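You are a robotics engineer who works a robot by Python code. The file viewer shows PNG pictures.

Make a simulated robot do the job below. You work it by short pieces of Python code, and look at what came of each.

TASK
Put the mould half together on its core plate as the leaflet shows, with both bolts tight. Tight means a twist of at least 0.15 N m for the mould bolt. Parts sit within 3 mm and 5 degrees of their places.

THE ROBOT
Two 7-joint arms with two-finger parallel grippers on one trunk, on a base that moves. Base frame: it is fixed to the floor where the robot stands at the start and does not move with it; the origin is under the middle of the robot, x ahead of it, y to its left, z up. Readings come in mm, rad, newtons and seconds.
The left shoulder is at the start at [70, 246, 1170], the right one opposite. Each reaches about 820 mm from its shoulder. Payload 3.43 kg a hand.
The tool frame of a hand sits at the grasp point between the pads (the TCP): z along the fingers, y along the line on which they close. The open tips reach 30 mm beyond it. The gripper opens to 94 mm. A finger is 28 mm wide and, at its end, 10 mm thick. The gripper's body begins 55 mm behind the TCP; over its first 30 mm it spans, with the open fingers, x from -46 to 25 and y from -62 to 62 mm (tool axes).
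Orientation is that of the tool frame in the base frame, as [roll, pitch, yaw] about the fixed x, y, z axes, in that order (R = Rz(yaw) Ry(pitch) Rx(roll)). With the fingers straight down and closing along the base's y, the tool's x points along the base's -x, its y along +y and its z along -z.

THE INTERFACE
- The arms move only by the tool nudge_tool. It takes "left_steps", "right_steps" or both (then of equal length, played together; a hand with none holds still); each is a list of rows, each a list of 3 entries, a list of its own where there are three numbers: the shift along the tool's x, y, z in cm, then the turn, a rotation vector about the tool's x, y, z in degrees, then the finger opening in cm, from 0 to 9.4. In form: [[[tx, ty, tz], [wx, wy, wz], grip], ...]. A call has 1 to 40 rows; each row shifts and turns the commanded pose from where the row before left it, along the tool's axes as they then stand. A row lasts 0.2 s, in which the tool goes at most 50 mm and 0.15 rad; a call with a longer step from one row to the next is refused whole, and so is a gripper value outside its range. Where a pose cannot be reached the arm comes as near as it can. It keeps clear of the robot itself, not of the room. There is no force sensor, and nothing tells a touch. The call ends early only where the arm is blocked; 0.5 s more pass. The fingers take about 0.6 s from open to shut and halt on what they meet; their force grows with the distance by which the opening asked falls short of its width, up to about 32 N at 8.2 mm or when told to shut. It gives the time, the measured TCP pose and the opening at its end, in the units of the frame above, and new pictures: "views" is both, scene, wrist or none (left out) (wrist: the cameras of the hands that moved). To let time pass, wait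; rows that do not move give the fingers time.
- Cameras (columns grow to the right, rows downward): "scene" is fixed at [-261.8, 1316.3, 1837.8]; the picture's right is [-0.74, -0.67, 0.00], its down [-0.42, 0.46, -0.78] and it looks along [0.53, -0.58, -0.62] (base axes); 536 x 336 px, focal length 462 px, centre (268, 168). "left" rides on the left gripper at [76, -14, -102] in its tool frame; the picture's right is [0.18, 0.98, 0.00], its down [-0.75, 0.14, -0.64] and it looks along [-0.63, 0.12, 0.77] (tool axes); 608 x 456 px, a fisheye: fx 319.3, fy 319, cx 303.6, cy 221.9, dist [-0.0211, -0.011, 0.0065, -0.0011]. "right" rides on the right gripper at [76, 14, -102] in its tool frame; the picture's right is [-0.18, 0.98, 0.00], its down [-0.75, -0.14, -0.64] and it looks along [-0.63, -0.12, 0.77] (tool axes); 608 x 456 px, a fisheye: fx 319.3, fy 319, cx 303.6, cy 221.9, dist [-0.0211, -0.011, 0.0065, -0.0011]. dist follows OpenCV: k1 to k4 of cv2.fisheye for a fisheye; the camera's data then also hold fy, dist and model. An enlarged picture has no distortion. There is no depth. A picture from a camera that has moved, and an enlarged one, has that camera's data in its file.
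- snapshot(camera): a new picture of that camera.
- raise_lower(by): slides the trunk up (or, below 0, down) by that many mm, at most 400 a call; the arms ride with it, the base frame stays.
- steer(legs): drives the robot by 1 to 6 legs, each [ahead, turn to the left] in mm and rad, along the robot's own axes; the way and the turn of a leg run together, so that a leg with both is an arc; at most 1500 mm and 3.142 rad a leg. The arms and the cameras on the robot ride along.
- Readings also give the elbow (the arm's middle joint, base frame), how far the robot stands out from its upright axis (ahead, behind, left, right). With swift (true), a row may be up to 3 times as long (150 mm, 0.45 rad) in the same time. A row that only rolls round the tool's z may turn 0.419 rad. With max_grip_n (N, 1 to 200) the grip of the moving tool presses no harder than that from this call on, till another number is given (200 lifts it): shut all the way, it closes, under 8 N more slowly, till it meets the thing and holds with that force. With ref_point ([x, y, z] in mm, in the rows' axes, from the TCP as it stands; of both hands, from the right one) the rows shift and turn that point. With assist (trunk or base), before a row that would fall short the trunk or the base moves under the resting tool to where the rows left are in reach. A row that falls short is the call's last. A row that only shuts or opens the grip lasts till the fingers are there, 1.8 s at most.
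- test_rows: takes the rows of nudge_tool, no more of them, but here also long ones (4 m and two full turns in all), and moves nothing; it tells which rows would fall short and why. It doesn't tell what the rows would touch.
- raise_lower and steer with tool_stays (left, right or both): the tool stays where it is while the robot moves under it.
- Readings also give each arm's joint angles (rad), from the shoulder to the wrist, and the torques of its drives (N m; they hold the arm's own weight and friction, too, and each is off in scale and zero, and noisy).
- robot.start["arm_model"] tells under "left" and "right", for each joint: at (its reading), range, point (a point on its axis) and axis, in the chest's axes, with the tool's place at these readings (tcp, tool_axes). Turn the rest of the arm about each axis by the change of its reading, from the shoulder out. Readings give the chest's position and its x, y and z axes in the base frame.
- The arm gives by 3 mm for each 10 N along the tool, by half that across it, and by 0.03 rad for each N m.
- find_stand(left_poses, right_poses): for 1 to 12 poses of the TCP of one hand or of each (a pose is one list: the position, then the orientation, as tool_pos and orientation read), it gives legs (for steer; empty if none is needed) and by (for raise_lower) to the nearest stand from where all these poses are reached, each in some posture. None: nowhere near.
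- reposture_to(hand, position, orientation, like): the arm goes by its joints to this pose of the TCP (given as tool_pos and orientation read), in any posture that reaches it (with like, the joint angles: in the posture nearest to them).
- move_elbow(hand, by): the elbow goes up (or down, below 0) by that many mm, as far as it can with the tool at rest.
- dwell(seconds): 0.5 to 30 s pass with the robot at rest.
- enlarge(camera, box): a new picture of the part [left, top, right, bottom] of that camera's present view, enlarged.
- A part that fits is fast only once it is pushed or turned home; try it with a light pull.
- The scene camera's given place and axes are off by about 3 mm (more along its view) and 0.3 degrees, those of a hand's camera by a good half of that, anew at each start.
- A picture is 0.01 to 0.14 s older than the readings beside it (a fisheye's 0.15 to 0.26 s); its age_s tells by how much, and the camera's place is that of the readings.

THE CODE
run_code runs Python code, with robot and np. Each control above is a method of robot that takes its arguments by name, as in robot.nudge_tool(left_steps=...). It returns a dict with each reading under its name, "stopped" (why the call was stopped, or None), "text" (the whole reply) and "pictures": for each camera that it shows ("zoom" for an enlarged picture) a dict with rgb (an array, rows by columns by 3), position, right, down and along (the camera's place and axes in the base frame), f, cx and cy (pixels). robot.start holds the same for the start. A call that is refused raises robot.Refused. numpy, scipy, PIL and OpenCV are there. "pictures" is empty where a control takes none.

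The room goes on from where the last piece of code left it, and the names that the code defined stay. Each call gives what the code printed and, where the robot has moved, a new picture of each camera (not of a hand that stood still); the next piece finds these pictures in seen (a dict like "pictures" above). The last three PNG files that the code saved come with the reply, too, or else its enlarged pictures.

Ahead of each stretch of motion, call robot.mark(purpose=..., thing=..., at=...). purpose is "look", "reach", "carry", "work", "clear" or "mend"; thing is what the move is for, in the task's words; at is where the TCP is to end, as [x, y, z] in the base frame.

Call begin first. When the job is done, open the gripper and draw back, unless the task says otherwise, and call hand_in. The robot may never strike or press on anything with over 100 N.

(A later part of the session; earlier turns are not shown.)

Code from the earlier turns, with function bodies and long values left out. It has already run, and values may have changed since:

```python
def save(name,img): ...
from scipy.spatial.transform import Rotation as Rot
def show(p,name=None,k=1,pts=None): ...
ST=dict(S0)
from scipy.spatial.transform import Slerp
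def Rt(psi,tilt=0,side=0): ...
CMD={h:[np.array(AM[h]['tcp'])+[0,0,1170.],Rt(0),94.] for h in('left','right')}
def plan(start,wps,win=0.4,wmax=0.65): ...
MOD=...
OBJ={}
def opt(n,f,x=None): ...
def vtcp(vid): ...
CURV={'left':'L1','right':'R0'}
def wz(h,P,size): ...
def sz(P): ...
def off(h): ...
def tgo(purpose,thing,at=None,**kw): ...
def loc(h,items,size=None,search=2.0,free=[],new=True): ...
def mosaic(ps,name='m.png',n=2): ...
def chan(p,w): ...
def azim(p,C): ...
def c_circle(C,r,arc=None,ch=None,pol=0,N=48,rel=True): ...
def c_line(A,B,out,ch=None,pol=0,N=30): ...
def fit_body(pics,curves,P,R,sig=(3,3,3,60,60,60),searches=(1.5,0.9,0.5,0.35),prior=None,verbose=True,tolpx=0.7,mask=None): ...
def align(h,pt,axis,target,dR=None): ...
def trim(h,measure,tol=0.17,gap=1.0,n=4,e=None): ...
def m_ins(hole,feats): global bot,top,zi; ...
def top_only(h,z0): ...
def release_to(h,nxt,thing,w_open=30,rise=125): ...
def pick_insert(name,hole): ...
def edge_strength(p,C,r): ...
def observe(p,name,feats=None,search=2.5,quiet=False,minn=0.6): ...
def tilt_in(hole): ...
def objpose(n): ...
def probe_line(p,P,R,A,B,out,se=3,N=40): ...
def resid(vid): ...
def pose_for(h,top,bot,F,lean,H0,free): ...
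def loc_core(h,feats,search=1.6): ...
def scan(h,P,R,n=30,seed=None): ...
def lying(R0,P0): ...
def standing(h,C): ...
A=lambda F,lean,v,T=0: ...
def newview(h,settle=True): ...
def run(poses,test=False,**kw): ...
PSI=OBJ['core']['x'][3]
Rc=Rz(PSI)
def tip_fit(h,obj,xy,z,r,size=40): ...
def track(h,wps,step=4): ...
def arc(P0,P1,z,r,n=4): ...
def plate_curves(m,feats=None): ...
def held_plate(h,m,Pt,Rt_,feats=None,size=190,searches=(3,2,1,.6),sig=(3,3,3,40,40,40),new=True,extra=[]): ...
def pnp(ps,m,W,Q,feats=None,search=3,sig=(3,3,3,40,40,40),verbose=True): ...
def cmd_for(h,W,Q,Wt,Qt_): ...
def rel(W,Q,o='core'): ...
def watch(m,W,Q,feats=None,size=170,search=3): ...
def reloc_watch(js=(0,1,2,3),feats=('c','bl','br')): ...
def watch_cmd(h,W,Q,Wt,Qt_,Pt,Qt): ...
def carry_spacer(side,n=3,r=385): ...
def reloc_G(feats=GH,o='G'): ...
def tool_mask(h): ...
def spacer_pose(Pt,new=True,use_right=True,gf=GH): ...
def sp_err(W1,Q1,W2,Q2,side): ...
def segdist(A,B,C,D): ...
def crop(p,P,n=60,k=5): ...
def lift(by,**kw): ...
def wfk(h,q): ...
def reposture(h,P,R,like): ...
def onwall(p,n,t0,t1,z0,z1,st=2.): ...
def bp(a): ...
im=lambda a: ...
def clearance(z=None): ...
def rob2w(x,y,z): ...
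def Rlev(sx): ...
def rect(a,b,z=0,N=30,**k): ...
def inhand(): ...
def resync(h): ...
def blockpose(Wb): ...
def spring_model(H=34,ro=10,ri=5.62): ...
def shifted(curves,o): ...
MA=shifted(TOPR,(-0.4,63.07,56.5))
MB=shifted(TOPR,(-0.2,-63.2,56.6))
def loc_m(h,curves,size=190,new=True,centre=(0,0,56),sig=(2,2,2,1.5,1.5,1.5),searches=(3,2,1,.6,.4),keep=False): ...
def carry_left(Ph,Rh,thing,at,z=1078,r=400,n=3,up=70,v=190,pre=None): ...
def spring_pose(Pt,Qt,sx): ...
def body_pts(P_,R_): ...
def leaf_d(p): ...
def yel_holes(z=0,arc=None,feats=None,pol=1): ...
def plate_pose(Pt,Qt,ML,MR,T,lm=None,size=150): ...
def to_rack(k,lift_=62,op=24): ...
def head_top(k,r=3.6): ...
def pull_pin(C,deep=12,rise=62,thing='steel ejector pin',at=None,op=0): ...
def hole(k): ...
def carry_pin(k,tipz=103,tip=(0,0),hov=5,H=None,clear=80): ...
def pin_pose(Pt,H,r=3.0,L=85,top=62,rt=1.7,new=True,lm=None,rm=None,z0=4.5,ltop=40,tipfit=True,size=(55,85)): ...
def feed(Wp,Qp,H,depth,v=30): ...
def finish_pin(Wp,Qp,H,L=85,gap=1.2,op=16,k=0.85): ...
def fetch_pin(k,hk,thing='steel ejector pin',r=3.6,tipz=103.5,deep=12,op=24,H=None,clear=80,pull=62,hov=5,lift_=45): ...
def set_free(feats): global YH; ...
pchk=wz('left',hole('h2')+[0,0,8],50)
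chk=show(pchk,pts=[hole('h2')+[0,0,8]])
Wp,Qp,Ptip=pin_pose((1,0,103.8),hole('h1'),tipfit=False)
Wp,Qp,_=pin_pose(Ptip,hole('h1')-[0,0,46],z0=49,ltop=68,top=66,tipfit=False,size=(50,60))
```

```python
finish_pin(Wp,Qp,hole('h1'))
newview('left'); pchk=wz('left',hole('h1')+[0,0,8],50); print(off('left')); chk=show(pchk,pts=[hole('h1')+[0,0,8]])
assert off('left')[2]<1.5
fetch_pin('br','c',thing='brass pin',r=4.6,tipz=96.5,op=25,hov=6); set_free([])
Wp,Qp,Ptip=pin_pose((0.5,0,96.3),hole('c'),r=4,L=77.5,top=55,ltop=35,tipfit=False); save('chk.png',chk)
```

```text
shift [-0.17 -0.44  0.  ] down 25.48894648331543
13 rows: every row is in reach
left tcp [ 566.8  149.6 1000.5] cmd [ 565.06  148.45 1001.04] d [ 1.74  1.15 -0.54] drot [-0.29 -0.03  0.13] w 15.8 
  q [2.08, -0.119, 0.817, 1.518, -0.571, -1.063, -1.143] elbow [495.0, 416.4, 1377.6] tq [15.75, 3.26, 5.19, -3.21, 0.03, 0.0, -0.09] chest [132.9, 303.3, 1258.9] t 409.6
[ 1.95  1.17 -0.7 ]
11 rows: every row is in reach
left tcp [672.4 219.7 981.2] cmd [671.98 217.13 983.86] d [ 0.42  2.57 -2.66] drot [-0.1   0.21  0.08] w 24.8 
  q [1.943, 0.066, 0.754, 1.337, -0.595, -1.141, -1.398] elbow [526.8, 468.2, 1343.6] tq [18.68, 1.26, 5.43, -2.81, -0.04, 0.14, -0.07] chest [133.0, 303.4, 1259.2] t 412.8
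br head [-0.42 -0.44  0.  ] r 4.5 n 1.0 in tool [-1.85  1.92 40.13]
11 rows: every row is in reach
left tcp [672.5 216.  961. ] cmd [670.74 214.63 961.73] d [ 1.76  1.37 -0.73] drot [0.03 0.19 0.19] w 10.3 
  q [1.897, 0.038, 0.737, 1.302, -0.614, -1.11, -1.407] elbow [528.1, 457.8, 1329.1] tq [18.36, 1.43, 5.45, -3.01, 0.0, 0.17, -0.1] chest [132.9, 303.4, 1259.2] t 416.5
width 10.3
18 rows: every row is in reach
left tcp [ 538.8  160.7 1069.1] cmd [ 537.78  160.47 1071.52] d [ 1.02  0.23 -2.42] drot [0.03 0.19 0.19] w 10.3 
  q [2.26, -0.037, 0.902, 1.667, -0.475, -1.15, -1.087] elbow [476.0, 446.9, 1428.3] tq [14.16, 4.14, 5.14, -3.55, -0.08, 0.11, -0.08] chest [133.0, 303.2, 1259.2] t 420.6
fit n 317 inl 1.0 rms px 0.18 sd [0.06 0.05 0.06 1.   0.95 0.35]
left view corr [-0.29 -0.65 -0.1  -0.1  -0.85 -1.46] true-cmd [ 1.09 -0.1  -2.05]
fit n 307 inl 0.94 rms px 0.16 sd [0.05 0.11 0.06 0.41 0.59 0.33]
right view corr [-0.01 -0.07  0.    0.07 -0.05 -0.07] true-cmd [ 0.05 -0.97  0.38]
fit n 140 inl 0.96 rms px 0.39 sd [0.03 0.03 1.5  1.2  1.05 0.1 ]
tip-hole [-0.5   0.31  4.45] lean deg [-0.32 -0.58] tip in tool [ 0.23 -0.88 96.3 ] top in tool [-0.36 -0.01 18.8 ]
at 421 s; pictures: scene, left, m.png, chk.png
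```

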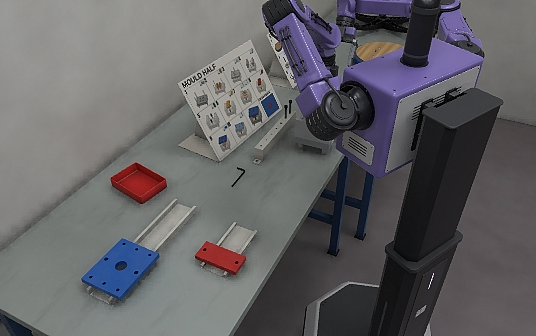

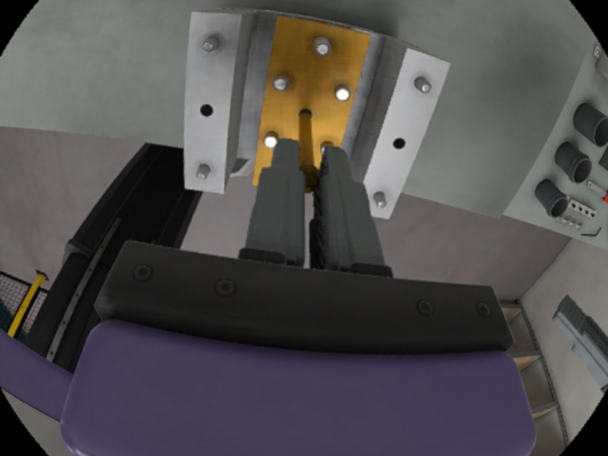

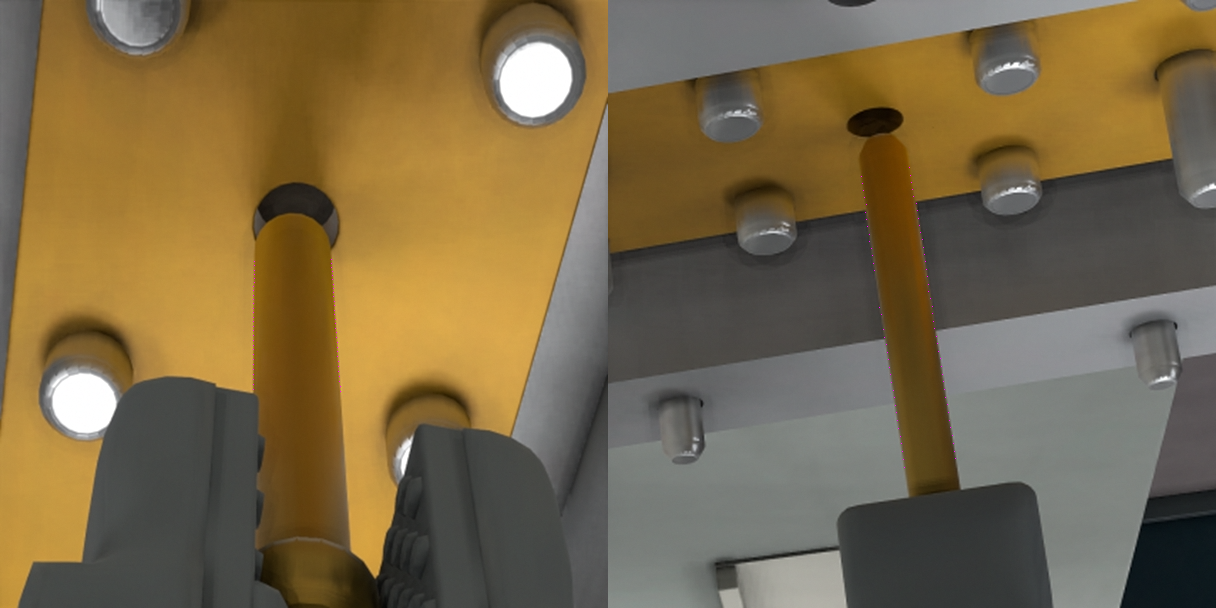

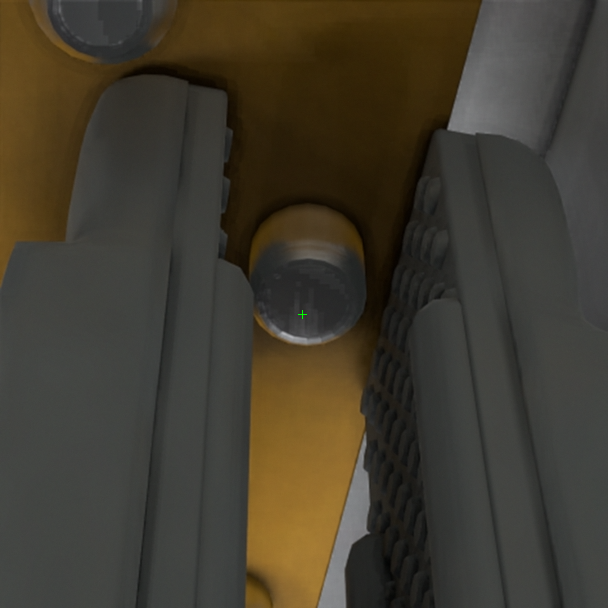

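```python
feed(Wp,Qp,hole('c'),45)
Wp,Qp,_=pin_pose(Ptip,hole('c')-[0,0,45],r=4,L=77.5,z0=48,ltop=62,top=60,tipfit=False,size=(50,60))
```

```text
13 rows: every row is in reach
left tcp [ 539.6  162.6 1020.6] cmd [ 538.56  161.43 1022.07] d [ 1.04  1.17 -1.47] drot [-0.21  0.2  -0.09] w 10.3 
  q [2.182, -0.077, 0.841, 1.667, -0.567, -1.023, -1.103] elbow [488.1, 433.5, 1406.5] tq [14.37, 3.8, 4.91, -3.43, -0.1, 0.15, -0.1] chest [133.0, 303.2, 1259.2] t 423.9
fit n 330 inl 0.95 rms px 0.21 sd [0.06 0.05 0.05 0.95 0.89 0.39]
left view corr [-0.65 -1.14  0.21  0.57 -1.99  1.36] true-cmd [ 0.91  0.15 -0.75]
fit n 319 inl 0.94 rms px 0.31 sd [0.05 0.11 0.06 0.43 0.59 0.33]
right view corr [ 0.    0.03 -0.01  0.05  0.07  0.04] true-cmd [ 0.05 -0.94  0.37]
fit n 129 inl 0.62 rms px 0.4 sd [0.31 0.25 1.5  4.69 5.88 0.11]
tip-hole [0.19 0.   1.3 ] lean deg [-0.36  0.23] tip in tool [ 0.41 -0.63 96.3 ] top in tool [-0.59 -0.04 18.81]
at 424 s; pictures: scene, left, m.png
```

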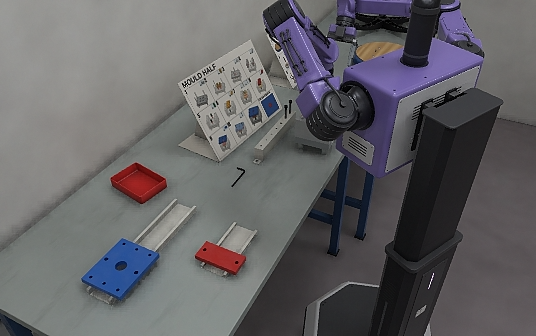

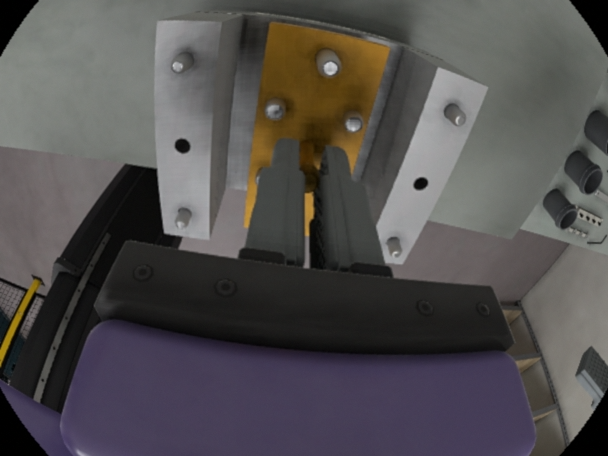

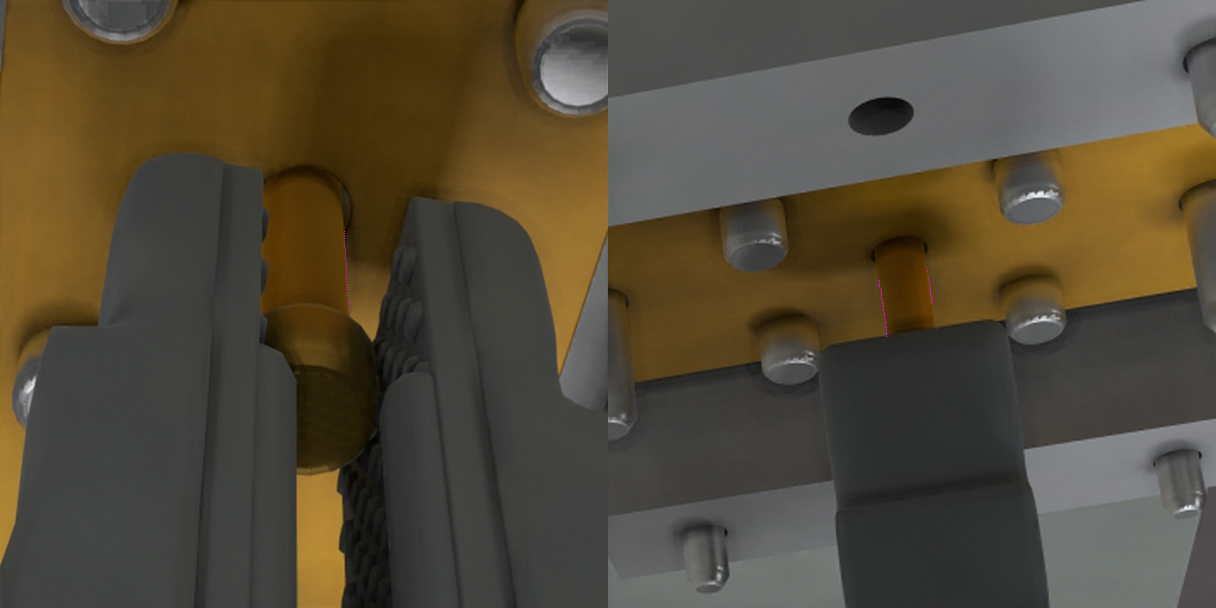

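```python
finish_pin(Wp,Qp,hole('c'),L=77.5,gap=2.5,op=17.5)
newview('left'); pchk=wz('left',hole('c')+[0,0,8],50); print(off('left')); chk=show(pchk,pts=[hole('c')+[0,0,8]])
assert off('left')[2]<1.5
RD=OBJ['red']['x']; P0=CMD['left'][0]; P1=P0+[0,0,55]
ar=arc(P1,RD[:3],1050,370,4); psis=np.linspace(PSI-180,RD[3],6)[1:-1]
w=[(P1,None,None,110)]+[(a,Rt(ps_),78,210) for a,ps_ in zip(ar,psis)]+[(RD[:3]+[10,-5,110],Rt(RD[3]),None,200),(RD[:3]+[0,0,50],None,None,100)]
track('left',w,step=3)
tgo('reach','red plate',at=RD[:3]+[0,0,15],left=w,win=0.5)
a=loc('left',['red'],size=160,search=4); print(off('left'),MOD['red'])
b=loc_m('right',MA+MB,size=190,keep=True); pr=wz('right',hole('c'),110)
mosaic([a[0],pr,chk])
```

```text
shift [ 0.25 -0.26  0.  ] down 20.09578278193146
12 rows: every row is in reach
left tcp [ 538.4  163.1 1000.3] cmd [ 538.88  161.26 1001.97] d [-0.48  1.84 -1.67] drot [-0.21  0.2  -0.09] w 16.8 
  q [2.133, -0.093, 0.824, 1.655, -0.618, -0.988, -1.089] elbow [490.4, 428.7, 1392.7] tq [14.71, 4.32, 5.17, -2.86, 0.0, 0.07, -0.1] chest [132.9, 303.3, 1259.0] t 427.1
[-0.31  1.49 -1.57]
0 [ 539.  161. 1008.] [ 2.08 -0.04  0.89  1.66 -0.7  -1.07 -1.02] 0.0 [ 501.  439. 1385.] 467
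3 [ 543.  181. 1054.] [ 2.05  0.15  1.06  1.73 -0.76 -1.3  -0.83] 0.0 [ 515.  488. 1381.] 450
6 [ 566.  293. 1052.] [ 2.1   0.51  0.97  1.99 -0.88 -1.32 -0.54] 0.0 [ 510.  595. 1380.] 391
9 [ 591.  393. 1050.] [ 2.15  0.85  0.87  2.1  -0.95 -1.4  -0.31] 0.0 [ 477.  685. 1359.] 364
12 [ 617.  480. 1050.] [ 2.18  1.13  0.83  2.09 -0.98 -1.55 -0.11] 0.0 [ 432.  747. 1326.] 367
15 [ 613.  570. 1050.] [ 2.19  1.47  0.87  2.1  -1.02 -1.77  0.13] 0.0 [ 367.  795. 1275.] 363
18 [ 595.  658. 1050.] [ 2.07  1.76  1.06  2.09 -1.02 -1.95  0.35] 0.0 [ 298.  814. 1234.] 366
21 [ 552.  738. 1050.] [ 1.87  2.    1.29  2.09 -1.02 -1.99  0.5 ] 0.0 [ 225.  815. 1225.] 366
24 [ 480.  774. 1027.] [ 1.66  2.27  1.39  2.2  -1.11 -1.83  0.64] 0.0 [ 146.  797. 1241.] 338
27 [404. 787. 991.] [ 1.4   2.5   1.36  2.31 -1.25 -1.48  0.69] 0.0 [  87.  765. 1290.] 310
30 [390. 792. 940.] [ 1.14  2.4   1.29  2.25 -1.39 -1.09  0.62] 0.0 [ 123.  777. 1333.] 325
31 [389. 792. 935.] [ 1.07  2.38  1.3   2.24 -1.4  -1.01  0.61] 0.0 [ 135.  780. 1344.] 327
32 rows: every row is in reach
left tcp [387.9 793.2 932.6] cmd [388.94 792.35 935.17] d [-1.04  0.85 -2.57] drot [-0.1   0.03  0.15] w 77.8 
  q [2.871, 0.716, -1.215, 2.241, 0.258, -0.169, -0.991] elbow [362.1, 724.5, 1447.8] tq [3.87, -9.89, -0.06, -1.04, -0.04, 0.05, -0.14] chest [133.0, 303.1, 1258.9] t 434.4
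L150 red {'pf': [0.5, -0.0], 'pn': [0.3, -0.1]} miss []
cost 0.0 n 10 rms mm 0.002 bad []
 view L150 [-0.29  0.11 -0.27  0.    0.    0.2 ] true-cmd [-1.18  0.92 -2.25] [-0.08 -0.04  0.15]
[-1.18  0.92 -2.25] {'pf': (array([50.,  0.,  0.]), 5.25), 'pn': (array([-50.,   0.,   0.]), 5.25)}
fit n 336 inl 0.99 rms px 0.1 sd [0.05 0.11 0.06 0.37 0.58 0.32]
right view corr [-0.1   0.14  0.08 -0.1  -0.32 -0.06] true-cmd [-0.05 -0.8   0.45]
at 435 s; pictures: scene, left, m.png
```

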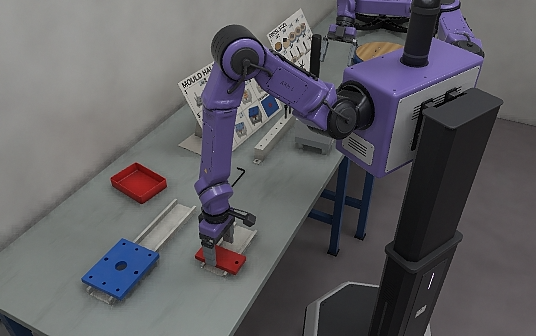

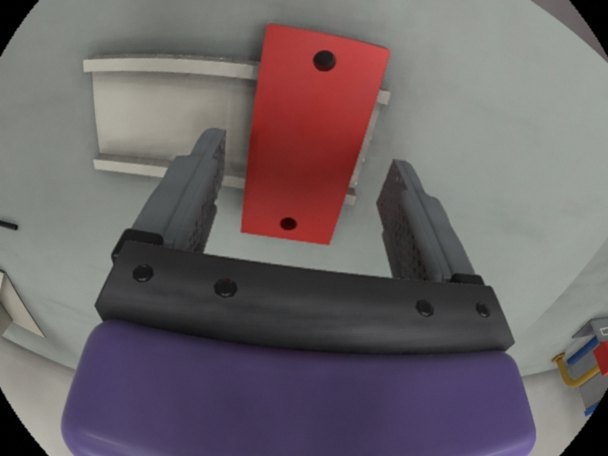

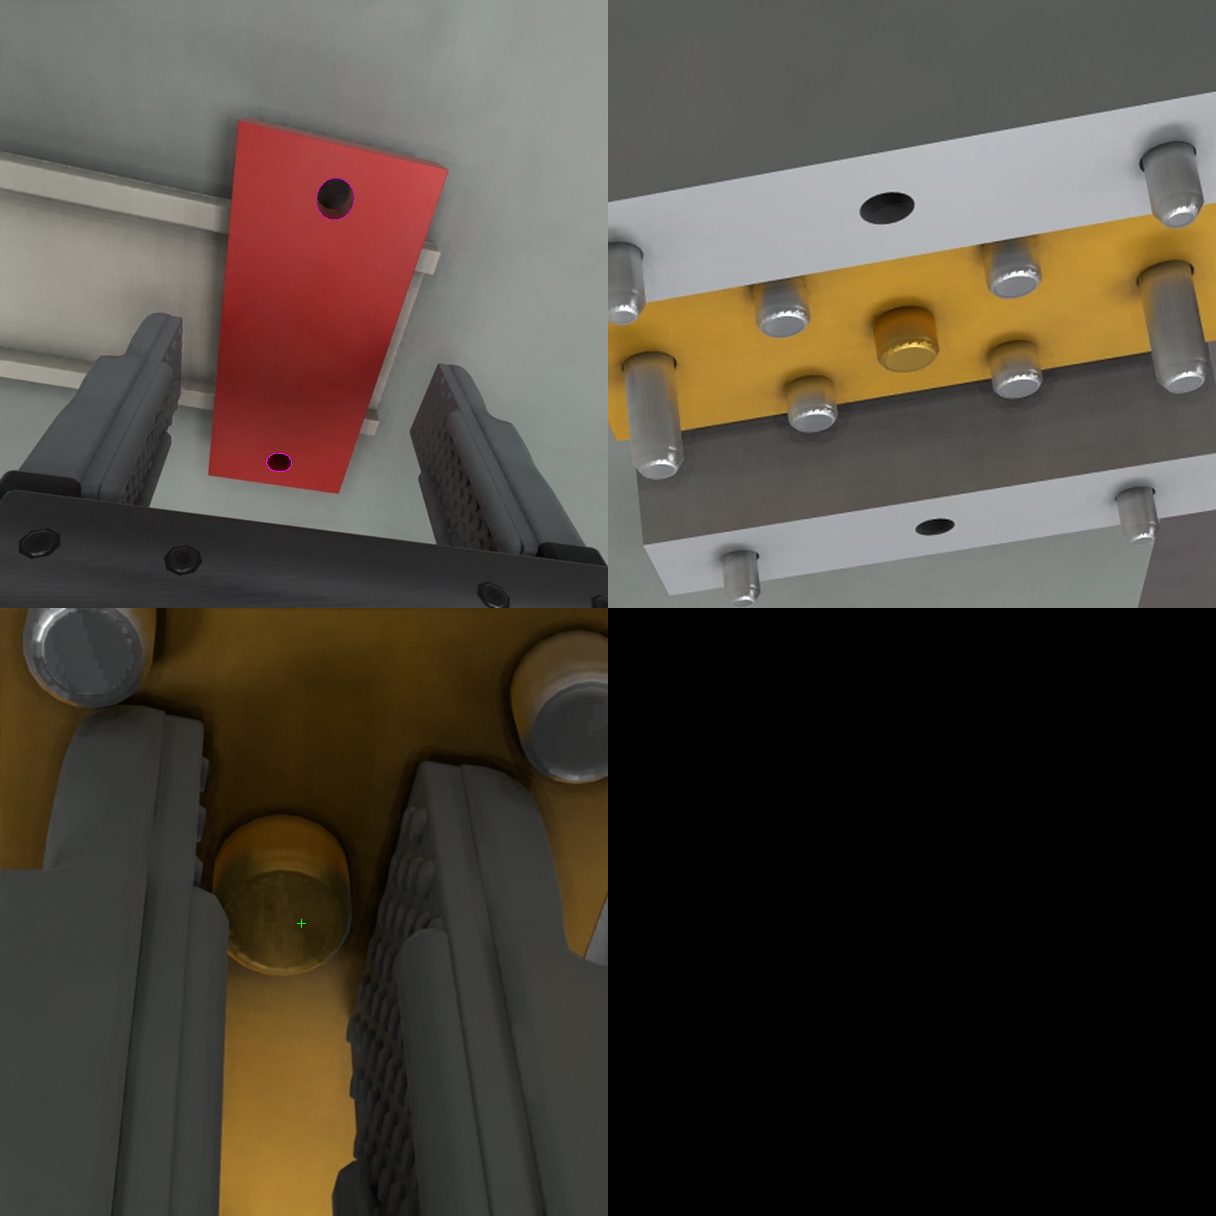

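```python
RCH=(1,-.5,-.5)
Wr,Qr=objpose('red')
RH=[c_circle((s*50,0,0),5.25,ch=RCH,pol=1) for s in(1,-1)]
p2=wz('left',Wr,160)
Wr,Qr=fit_body([p2],RH+rect(63,29,ch=RCH,pol=-1)[:2]+[c_line((63,-26,0),(63,26,0),(1,0,0),ch=RCH,pol=-1)],Wr,Qr,sig=(2,2,2,2,2,10),searches=(2,1,.6,.4),mask=tool_mask('left')); print(Wr,Rot.from_matrix(Qr).as_euler('xyz',degrees=True))
for s in(1,-1):
    W,Q=fit_body([p2],[c_line((-55,s*29,0),(55,s*29,0),(0,s,0),ch=RCH,pol=-1)],Wr,Qr,sig=(.01,3,.01,.1,.1,.1),searches=(2,1,.6),verbose=False); print('side',s,Qr.T@(W-Wr))
p=wz('left',Wr+Qr@[-55,0,-5],45)
P,R=vtcp(CURV['left']); print('in tool',R.T@(Wr-P))
save('a.png',np.hstack([show(p2),show(p,pts=[Wr+Qr@[-44.75,0,-z] for z in(0,8,12,16)]+[Wr+Qr@[-63,10,-z] for z in(0,8,16)])]))
s_=sz(Wr); save('b.png',show(s_,k=2,pts=[Wr+Qr@[sx*63,29,-z] for z in(0,8,16) for sx in(1,-1)]))
```

```text
fit n 186 inl 1.0 rms px 0.15 sd [0.05 0.03 0.11 1.81 1.34 0.6 ]
[389.   792.36 884.87] [-0.03 -0.08 15.41]
side 1 [-0.   -0.06 -0.  ]
side -1 [ 0.    0.01 -0.  ]
in tool [-0.94 -1.14 48.06]
at 435 s; pictures: a.png, b.png
```

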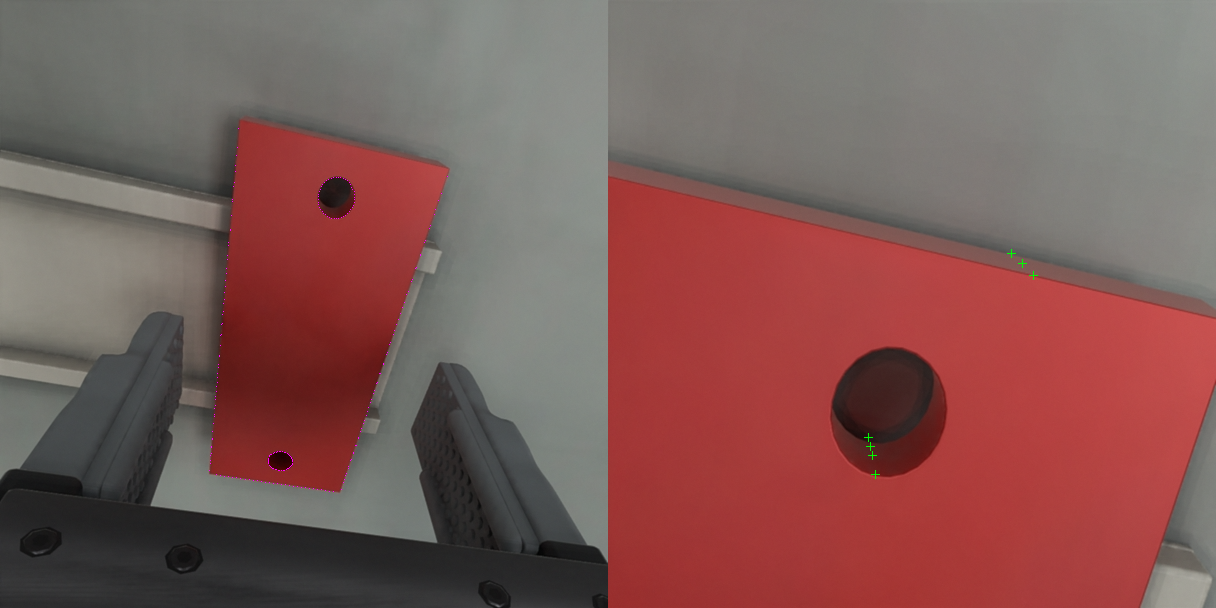

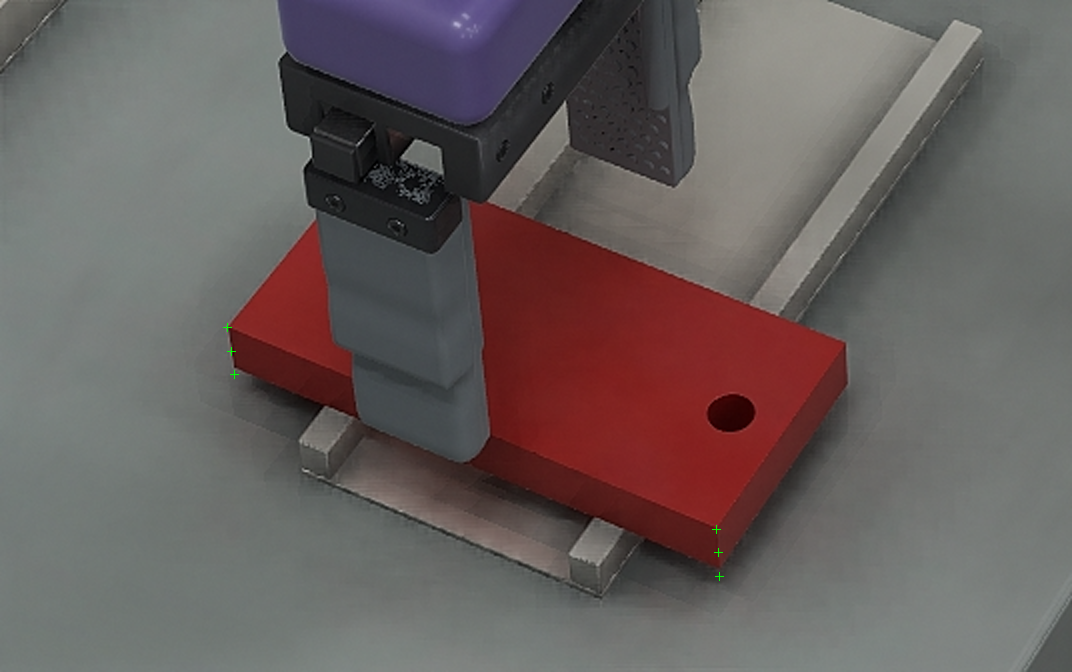

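```python
Pg=CMD['left'][0]+R@np.array([-0.9,-1.1,48.06-17.2])
tgo(None,None,left=[(Pg+[0,0,4],None,72,55),(Pg,None,None,20),(None,None,None,50,0.4),(None,None,44,50,0.6),(None,None,None,50,0.5)])
assert 55<ST['left_width']<59
robot.mark(purpose='carry',thing='red plate',at=[float(x) for x in opt('G',(0,0,76))])
tgo(None,None,left=[(Pg+[0,0,6],None,None,25),(Pg+[0,0,45],None,None,70)],win=0.5)
RED=RH+rect(63,29,ch=RCH,pol=-1)[:2]+[c_line((63,-27,-14),(63,27,-14),(1,0,0),ch=RCH,pol=-1),c_line((-63,-27,0),(-63,27,0),(-1,0,0),ch=RCH,pol=-1)]
newview('left'); P,R=vtcp(CURV['left']); Wg=P+R@[0,0,17.2]; Qg=R@Rt(180).T; p=wz('left',Wg,150)
W,Q=fit_body([p],RED,Wg,Qg,sig=(3,3,3,30,30,10),searches=(3,2,1,.6,.4),mask=tool_mask('left')); PtR,QtR=R.T@(W-P),R.T@Q; print('in tool',PtR,np.degrees(Rot.from_matrix(Qg.T@Q).as_rotvec())); mosaic([p])
```

```text
13 rows: every row is in reach
left tcp [390.  793.9 900.1] cmd [390.12 791.49 904.31] d [-0.12  2.41 -4.21] drot [-0.12  0.09  0.15] w 57.8 
  q [2.819, 0.831, -1.168, 2.185, 0.234, -0.098, -1.002] elbow [369.2, 741.1, 1422.4] tq [3.17, -10.68, 0.4, -0.32, 0.07, -0.01, -0.08] chest [132.9, 302.9, 1258.9] t 438.0
7 rows: every row is in reach
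left tcp [390.5 792.1 947. ] cmd [390.12 791.49 949.31] d [ 0.38  0.61 -2.31] drot [-0.12  0.09  0.15] w 57.8 
  q [2.883, 0.661, -1.222, 2.264, 0.26, -0.209, -0.963] elbow [357.2, 711.7, 1460.7] tq [4.01, -11.0, -0.12, -1.13, 0.08, -0.04, -0.07] chest [133.1, 303.2, 1258.9] t 439.8
fit n 147 inl 0.86 rms px 0.71 sd [0.04 0.06 0.14 8.97 3.06 1.  ]
in tool [-0.43  0.17 18.16] [-3.04  2.29 -0.34]
at 440 s; pictures: scene, left, m.png
```

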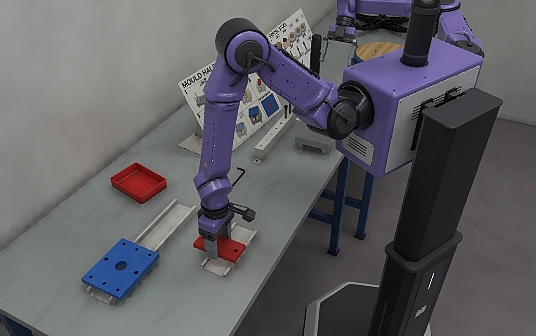

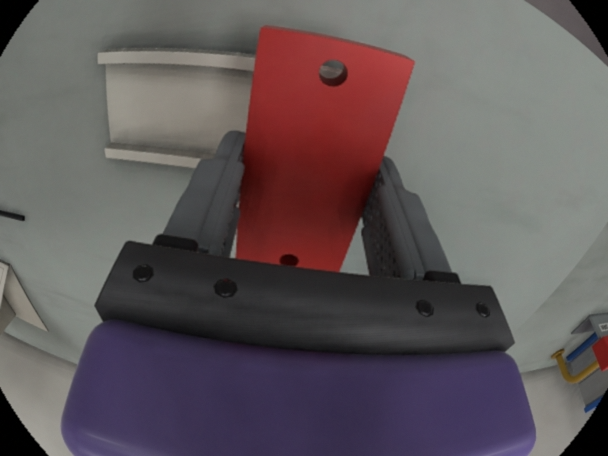

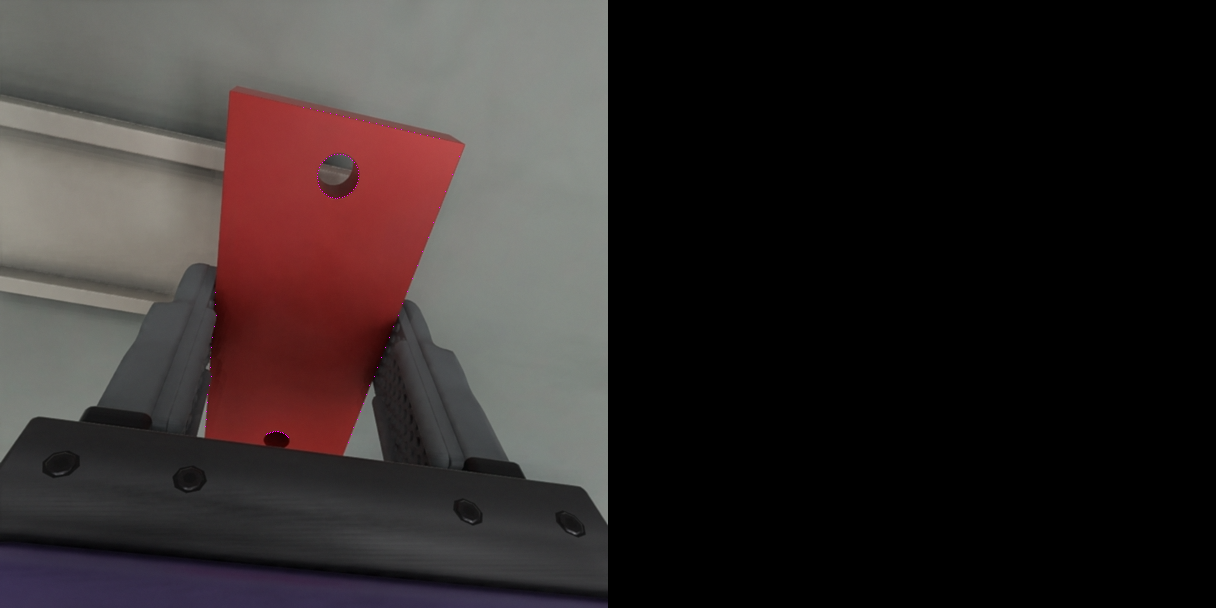

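```python
RED=RH+rect(63,29,ch=RCH,pol=-1)[:3]
p['ov']=[]
W,Q=fit_body([p],RED,Wg,Qg,sig=(3,3,3,15,30,10),searches=(2,1,.6,.4),mask=tool_mask('left')); PtR,QtR=R.T@(W-P),R.T@Q; e=np.degrees(Rot.from_matrix(Qg.T@Q).as_rotvec()); print('in tool',PtR,e)
assert np.abs(e).max()<1
Rh=Rc@QtR.T; Ph=opt('G',(0,0,63+6+14))-Rh@PtR-np.array([0.6,0.6,-0.8])
P0=CMD['left'][0]; P1=P0+[8,-5,60]; ar=arc(P1,Ph,1056,365,4); psis=np.linspace(RD[3],PSI-180,6)[1:-1]
w=[(P1,None,None,120)]+[(a,Rt(ps_),None,180) for a,ps_ in zip(ar,psis)]+[(Ph+[0,5,22],Rh,None,150),(Ph+[0,0,6],None,None,60),(Ph,None,None,20)]
for P_,R_,g in plan(CMD['left'],w,0.5):
    cs=[Rc.T@(P_+R_@np.array([x,y,31.5])-opt('G',(0,0,0))) for x in(-63,0,63) for y in(-43,43)]
    c=[c for c in cs if abs(c[0])<75 and abs(c[1])<90]
    if c: print(round(min(k[2] for k in c)),end=' ')
tgo(None,None,left=w,win=0.5)
RS=[c_line((20,-29,0),(61,-29,0),(0,0,1),pol=0),c_line((-61,-29,0),(-20,-29,0),(0,0,1),pol=0),c_line((-61,-29,-14),(61,-29,-14),(0,0,-1),N=40),c_line((20,29,0),(61,29,0),(0,1,0),ch=RCH,pol=-1),c_line((-61,29,0),(-20,29,0),(0,1,0),ch=RCH,pol=-1),c_line((63,-27,0),(63,27,0),(1,0,0),ch=RCH,pol=-1),c_line((-63,-27,0),(-63,27,0),(-1,0,0),ch=RCH,pol=-1)]+RH
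W1,Q1,W2,Q2=plate_pose(PtR,QtR,RED,RS,14)
```

```text
fit n 147 inl 0.99 rms px 0.22 sd [0.03 0.04 0.11 5.48 2.09 0.78]
in tool [ 0.56  0.05 15.98] [ 0.16  0.33 -0.  ]
96 95 94 93 92 90 85 78 71 69 68 34 rows: every row is in reach
left tcp [ 538.7  161.3 1026.1] cmd [ 537.89  160.18 1027.89] d [ 0.81  1.12 -1.79] drot [ 0.04  0.3  -0.1 ] w 57.8 
  q [2.353, -0.248, 0.696, 1.662, -0.246, -0.899, -1.346] elbow [441.7, 395.8, 1437.4] tq [14.33, 5.92, 3.04, -4.68, 0.07, -0.03, -0.14] chest [132.8, 303.5, 1258.4] t 447.5
fit n 302 inl 0.92 rms px 0.42 sd [0.07 0.05 0.06 1.09 1.17 0.38]
left view corr [-0.47 -0.88 -0.25 -0.36 -0.53  0.77] true-cmd [ 0.68  0.02 -2.05]
fit n 147 inl 0.99 rms px 0.25 sd [0.03 0.04 0.11 5.93 2.31 0.77]
left: top [-0.19 -0.53 81.85] [-0.15  0.22 -0.  ] in tool [ 0.52  0.02 15.89] [-0.21  0.07  0.01]
fit n 230 inl 0.85 rms px 0.36 sd [0.08 0.13 0.08 0.8  0.79 0.83]
right view corr [ 0.28  0.07  0.04 -1.58 -0.13  0.29] true-cmd [ 0.23 -0.73  0.49]
fit n 309 inl 1.0 rms px 0.25 sd [0.05 0.12 0.05 0.72 0.8  1.63]
right: top [-0.03  0.09 81.45] [-0.41 -0.08  0.03]
at 448 s; pictures: scene, left, m.png
```

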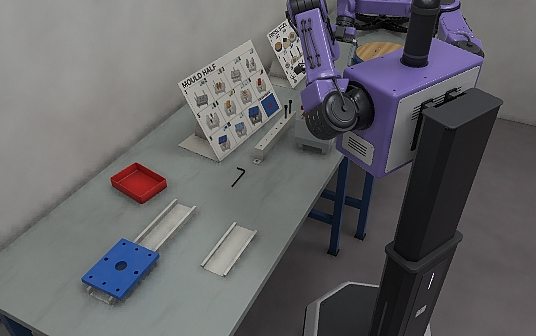

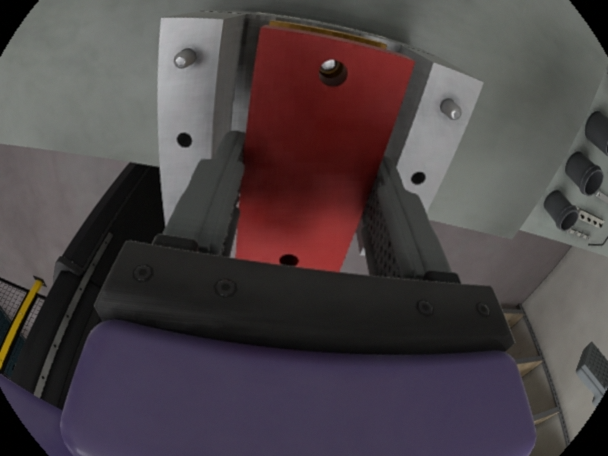

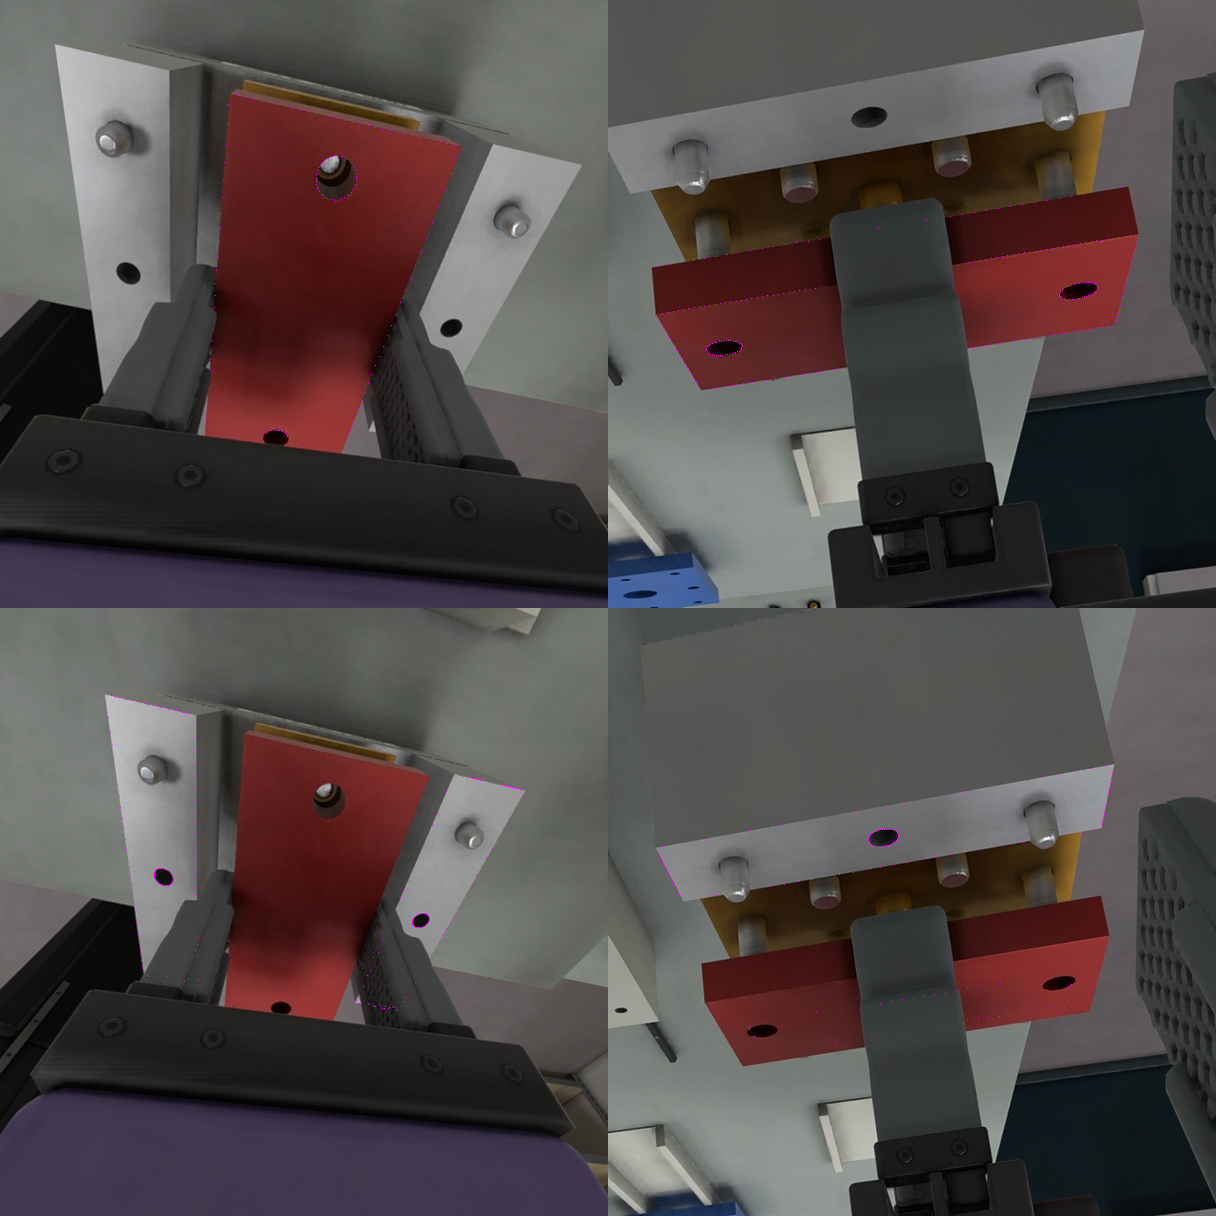

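```python
Qm=Slerp([0,1],Rot.from_matrix([Q1,Q2]))(0.4).as_matrix()
Pc,Rn=cmd_for('left',W1*.8+W2*.2,Qm,opt('G',(0,0,81.75)),Rc)
tgo(None,None,left=[(Pc-[0,0,1.5],Rn,None,10),(Pc-[0,0,17],None,None,14)])
RED2=rect(63,29,ch=RCH,pol=-1)[:3]+RH
W1,Q1,W2,Q2=plate_pose(PtR,QtR,RED2,RS,14)
```

```text
9 rows: every row is in reach
left tcp [ 538.3  161.8 1009.8] cmd [ 537.91  160.54 1010.87] d [ 0.39  1.26 -1.07] drot [-0.21  0.26  0.03] w 57.8 
  q [2.29, -0.236, 0.702, 1.653, -0.333, -0.887, -1.299] elbow [450.7, 394.4, 1425.4] tq [14.72, 5.65, 3.48, -4.85, -0.23, 0.24, -0.1] chest [132.7, 303.7, 1258.8] t 450.0
fit n 257 inl 0.97 rms px 0.34 sd [0.08 0.05 0.06 1.13 1.21 0.41]
left view corr [ 0.51 -0.71 -0.32 -0.02 -0.76 -0.49] true-cmd [ 1.02  0.08 -1.26]
fit n 148 inl 0.99 rms px 0.24 sd [0.03 0.04 0.11 5.71 2.29 0.78]
left: top [ 0.29 -0.25 65.49] [-0.02  0.    0.04] in tool [ 0.53  0.03 16.  ] [-0.13 -0.17  0.02]
fit n 278 inl 0.99 rms px 0.29 sd [0.05 0.12 0.06 0.53 0.63 0.38]
right view corr [-0.11 -0.16  0.28  0.19  0.32  0.04] true-cmd [ 0.12 -0.89  0.77]
fit n 310 inl 0.99 rms px 0.21 sd [0.05 0.11 0.06 0.72 0.86 1.6 ]
right: top [ 0.31 -0.09 65.62] [-0.32 -0.06  0.06]
at 450 s; pictures: scene, left, m.png
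```

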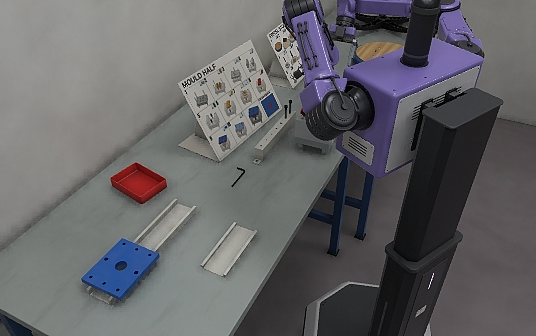

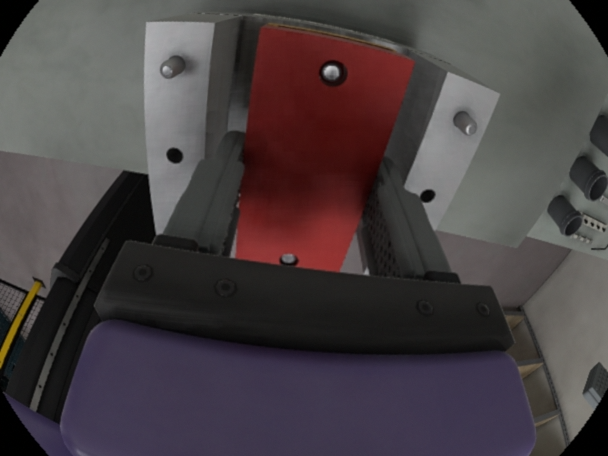

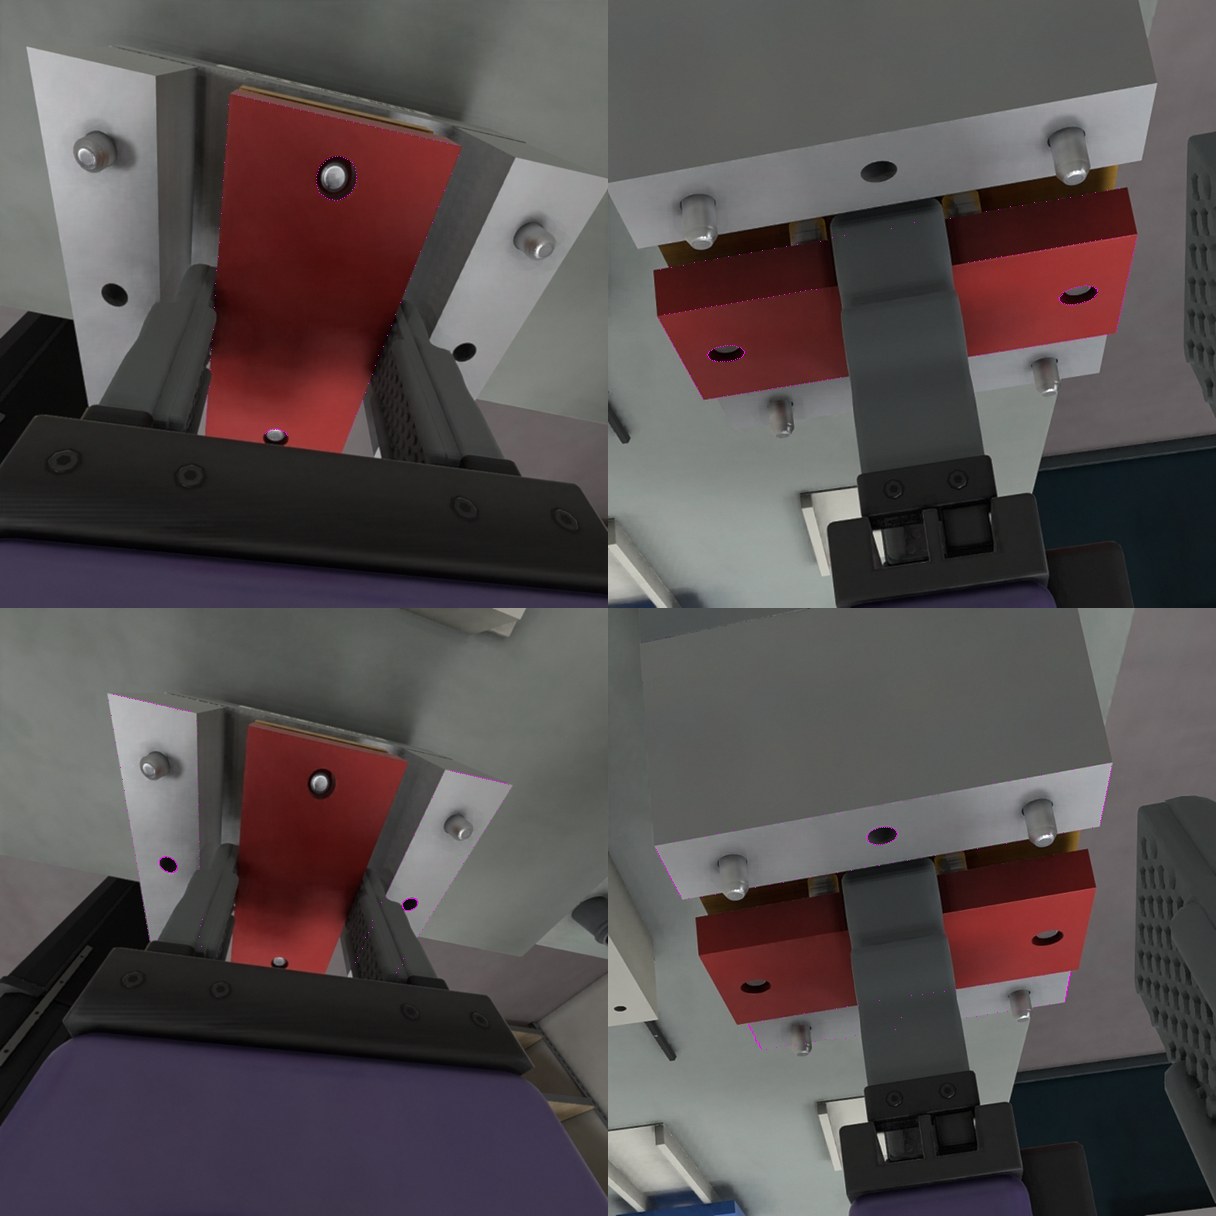

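```python
Pc=CMD['left'][0]+Rc@[-0.25,0.15,-6]
tgo(None,None,left=[(Pc,None,None,10)])
W1,Q1,W2,Q2=plate_pose(PtR,QtR,RED2,RS,14)
```

```text
6 rows: every row is in reach
left tcp [ 538.5  161.8 1001.4] cmd [ 537.63  160.61 1004.87] d [ 0.87  1.19 -3.47] drot [-0.28  0.24  0.02] w 57.8 
  q [2.276, -0.244, 0.693, 1.649, -0.344, -0.869, -1.3] elbow [454.7, 394.0, 1420.0] tq [14.86, 5.26, 3.49, -4.04, -0.1, 0.13, -0.06] chest [132.7, 303.7, 1258.8] t 451.9
fit n 255 inl 0.96 rms px 0.32 sd [0.08 0.05 0.06 1.14 1.22 0.43]
left view corr [ 0.5  -0.32  0.38  0.13 -0.49 -0.09] true-cmd [ 1.28  0.03 -2.31]
fit n 148 inl 0.94 rms px 0.49 sd [0.04 0.04 0.12 6.99 2.6  0.81]
left: top [ 0.26 -0.2  58.3 ] [-0.77  0.28  0.09] in tool [ 0.51 -0.01 16.15] [-0.82  0.13  0.06]
fit n 270 inl 0.99 rms px 0.22 sd [0.05 0.12 0.06 0.49 0.6  0.37]
right view corr [ 0.19 -0.4  -0.33  1.83  0.43  0.01] true-cmd [ 0.31 -1.29  0.44]
fit n 293 inl 0.98 rms px 0.34 sd [0.05 0.12 0.06 0.75 0.91 1.6 ]
right: top [ 0.26 -0.05 58.79] [-0.2  -0.09  0.05]
at 452 s; pictures: scene, left, m.png
```

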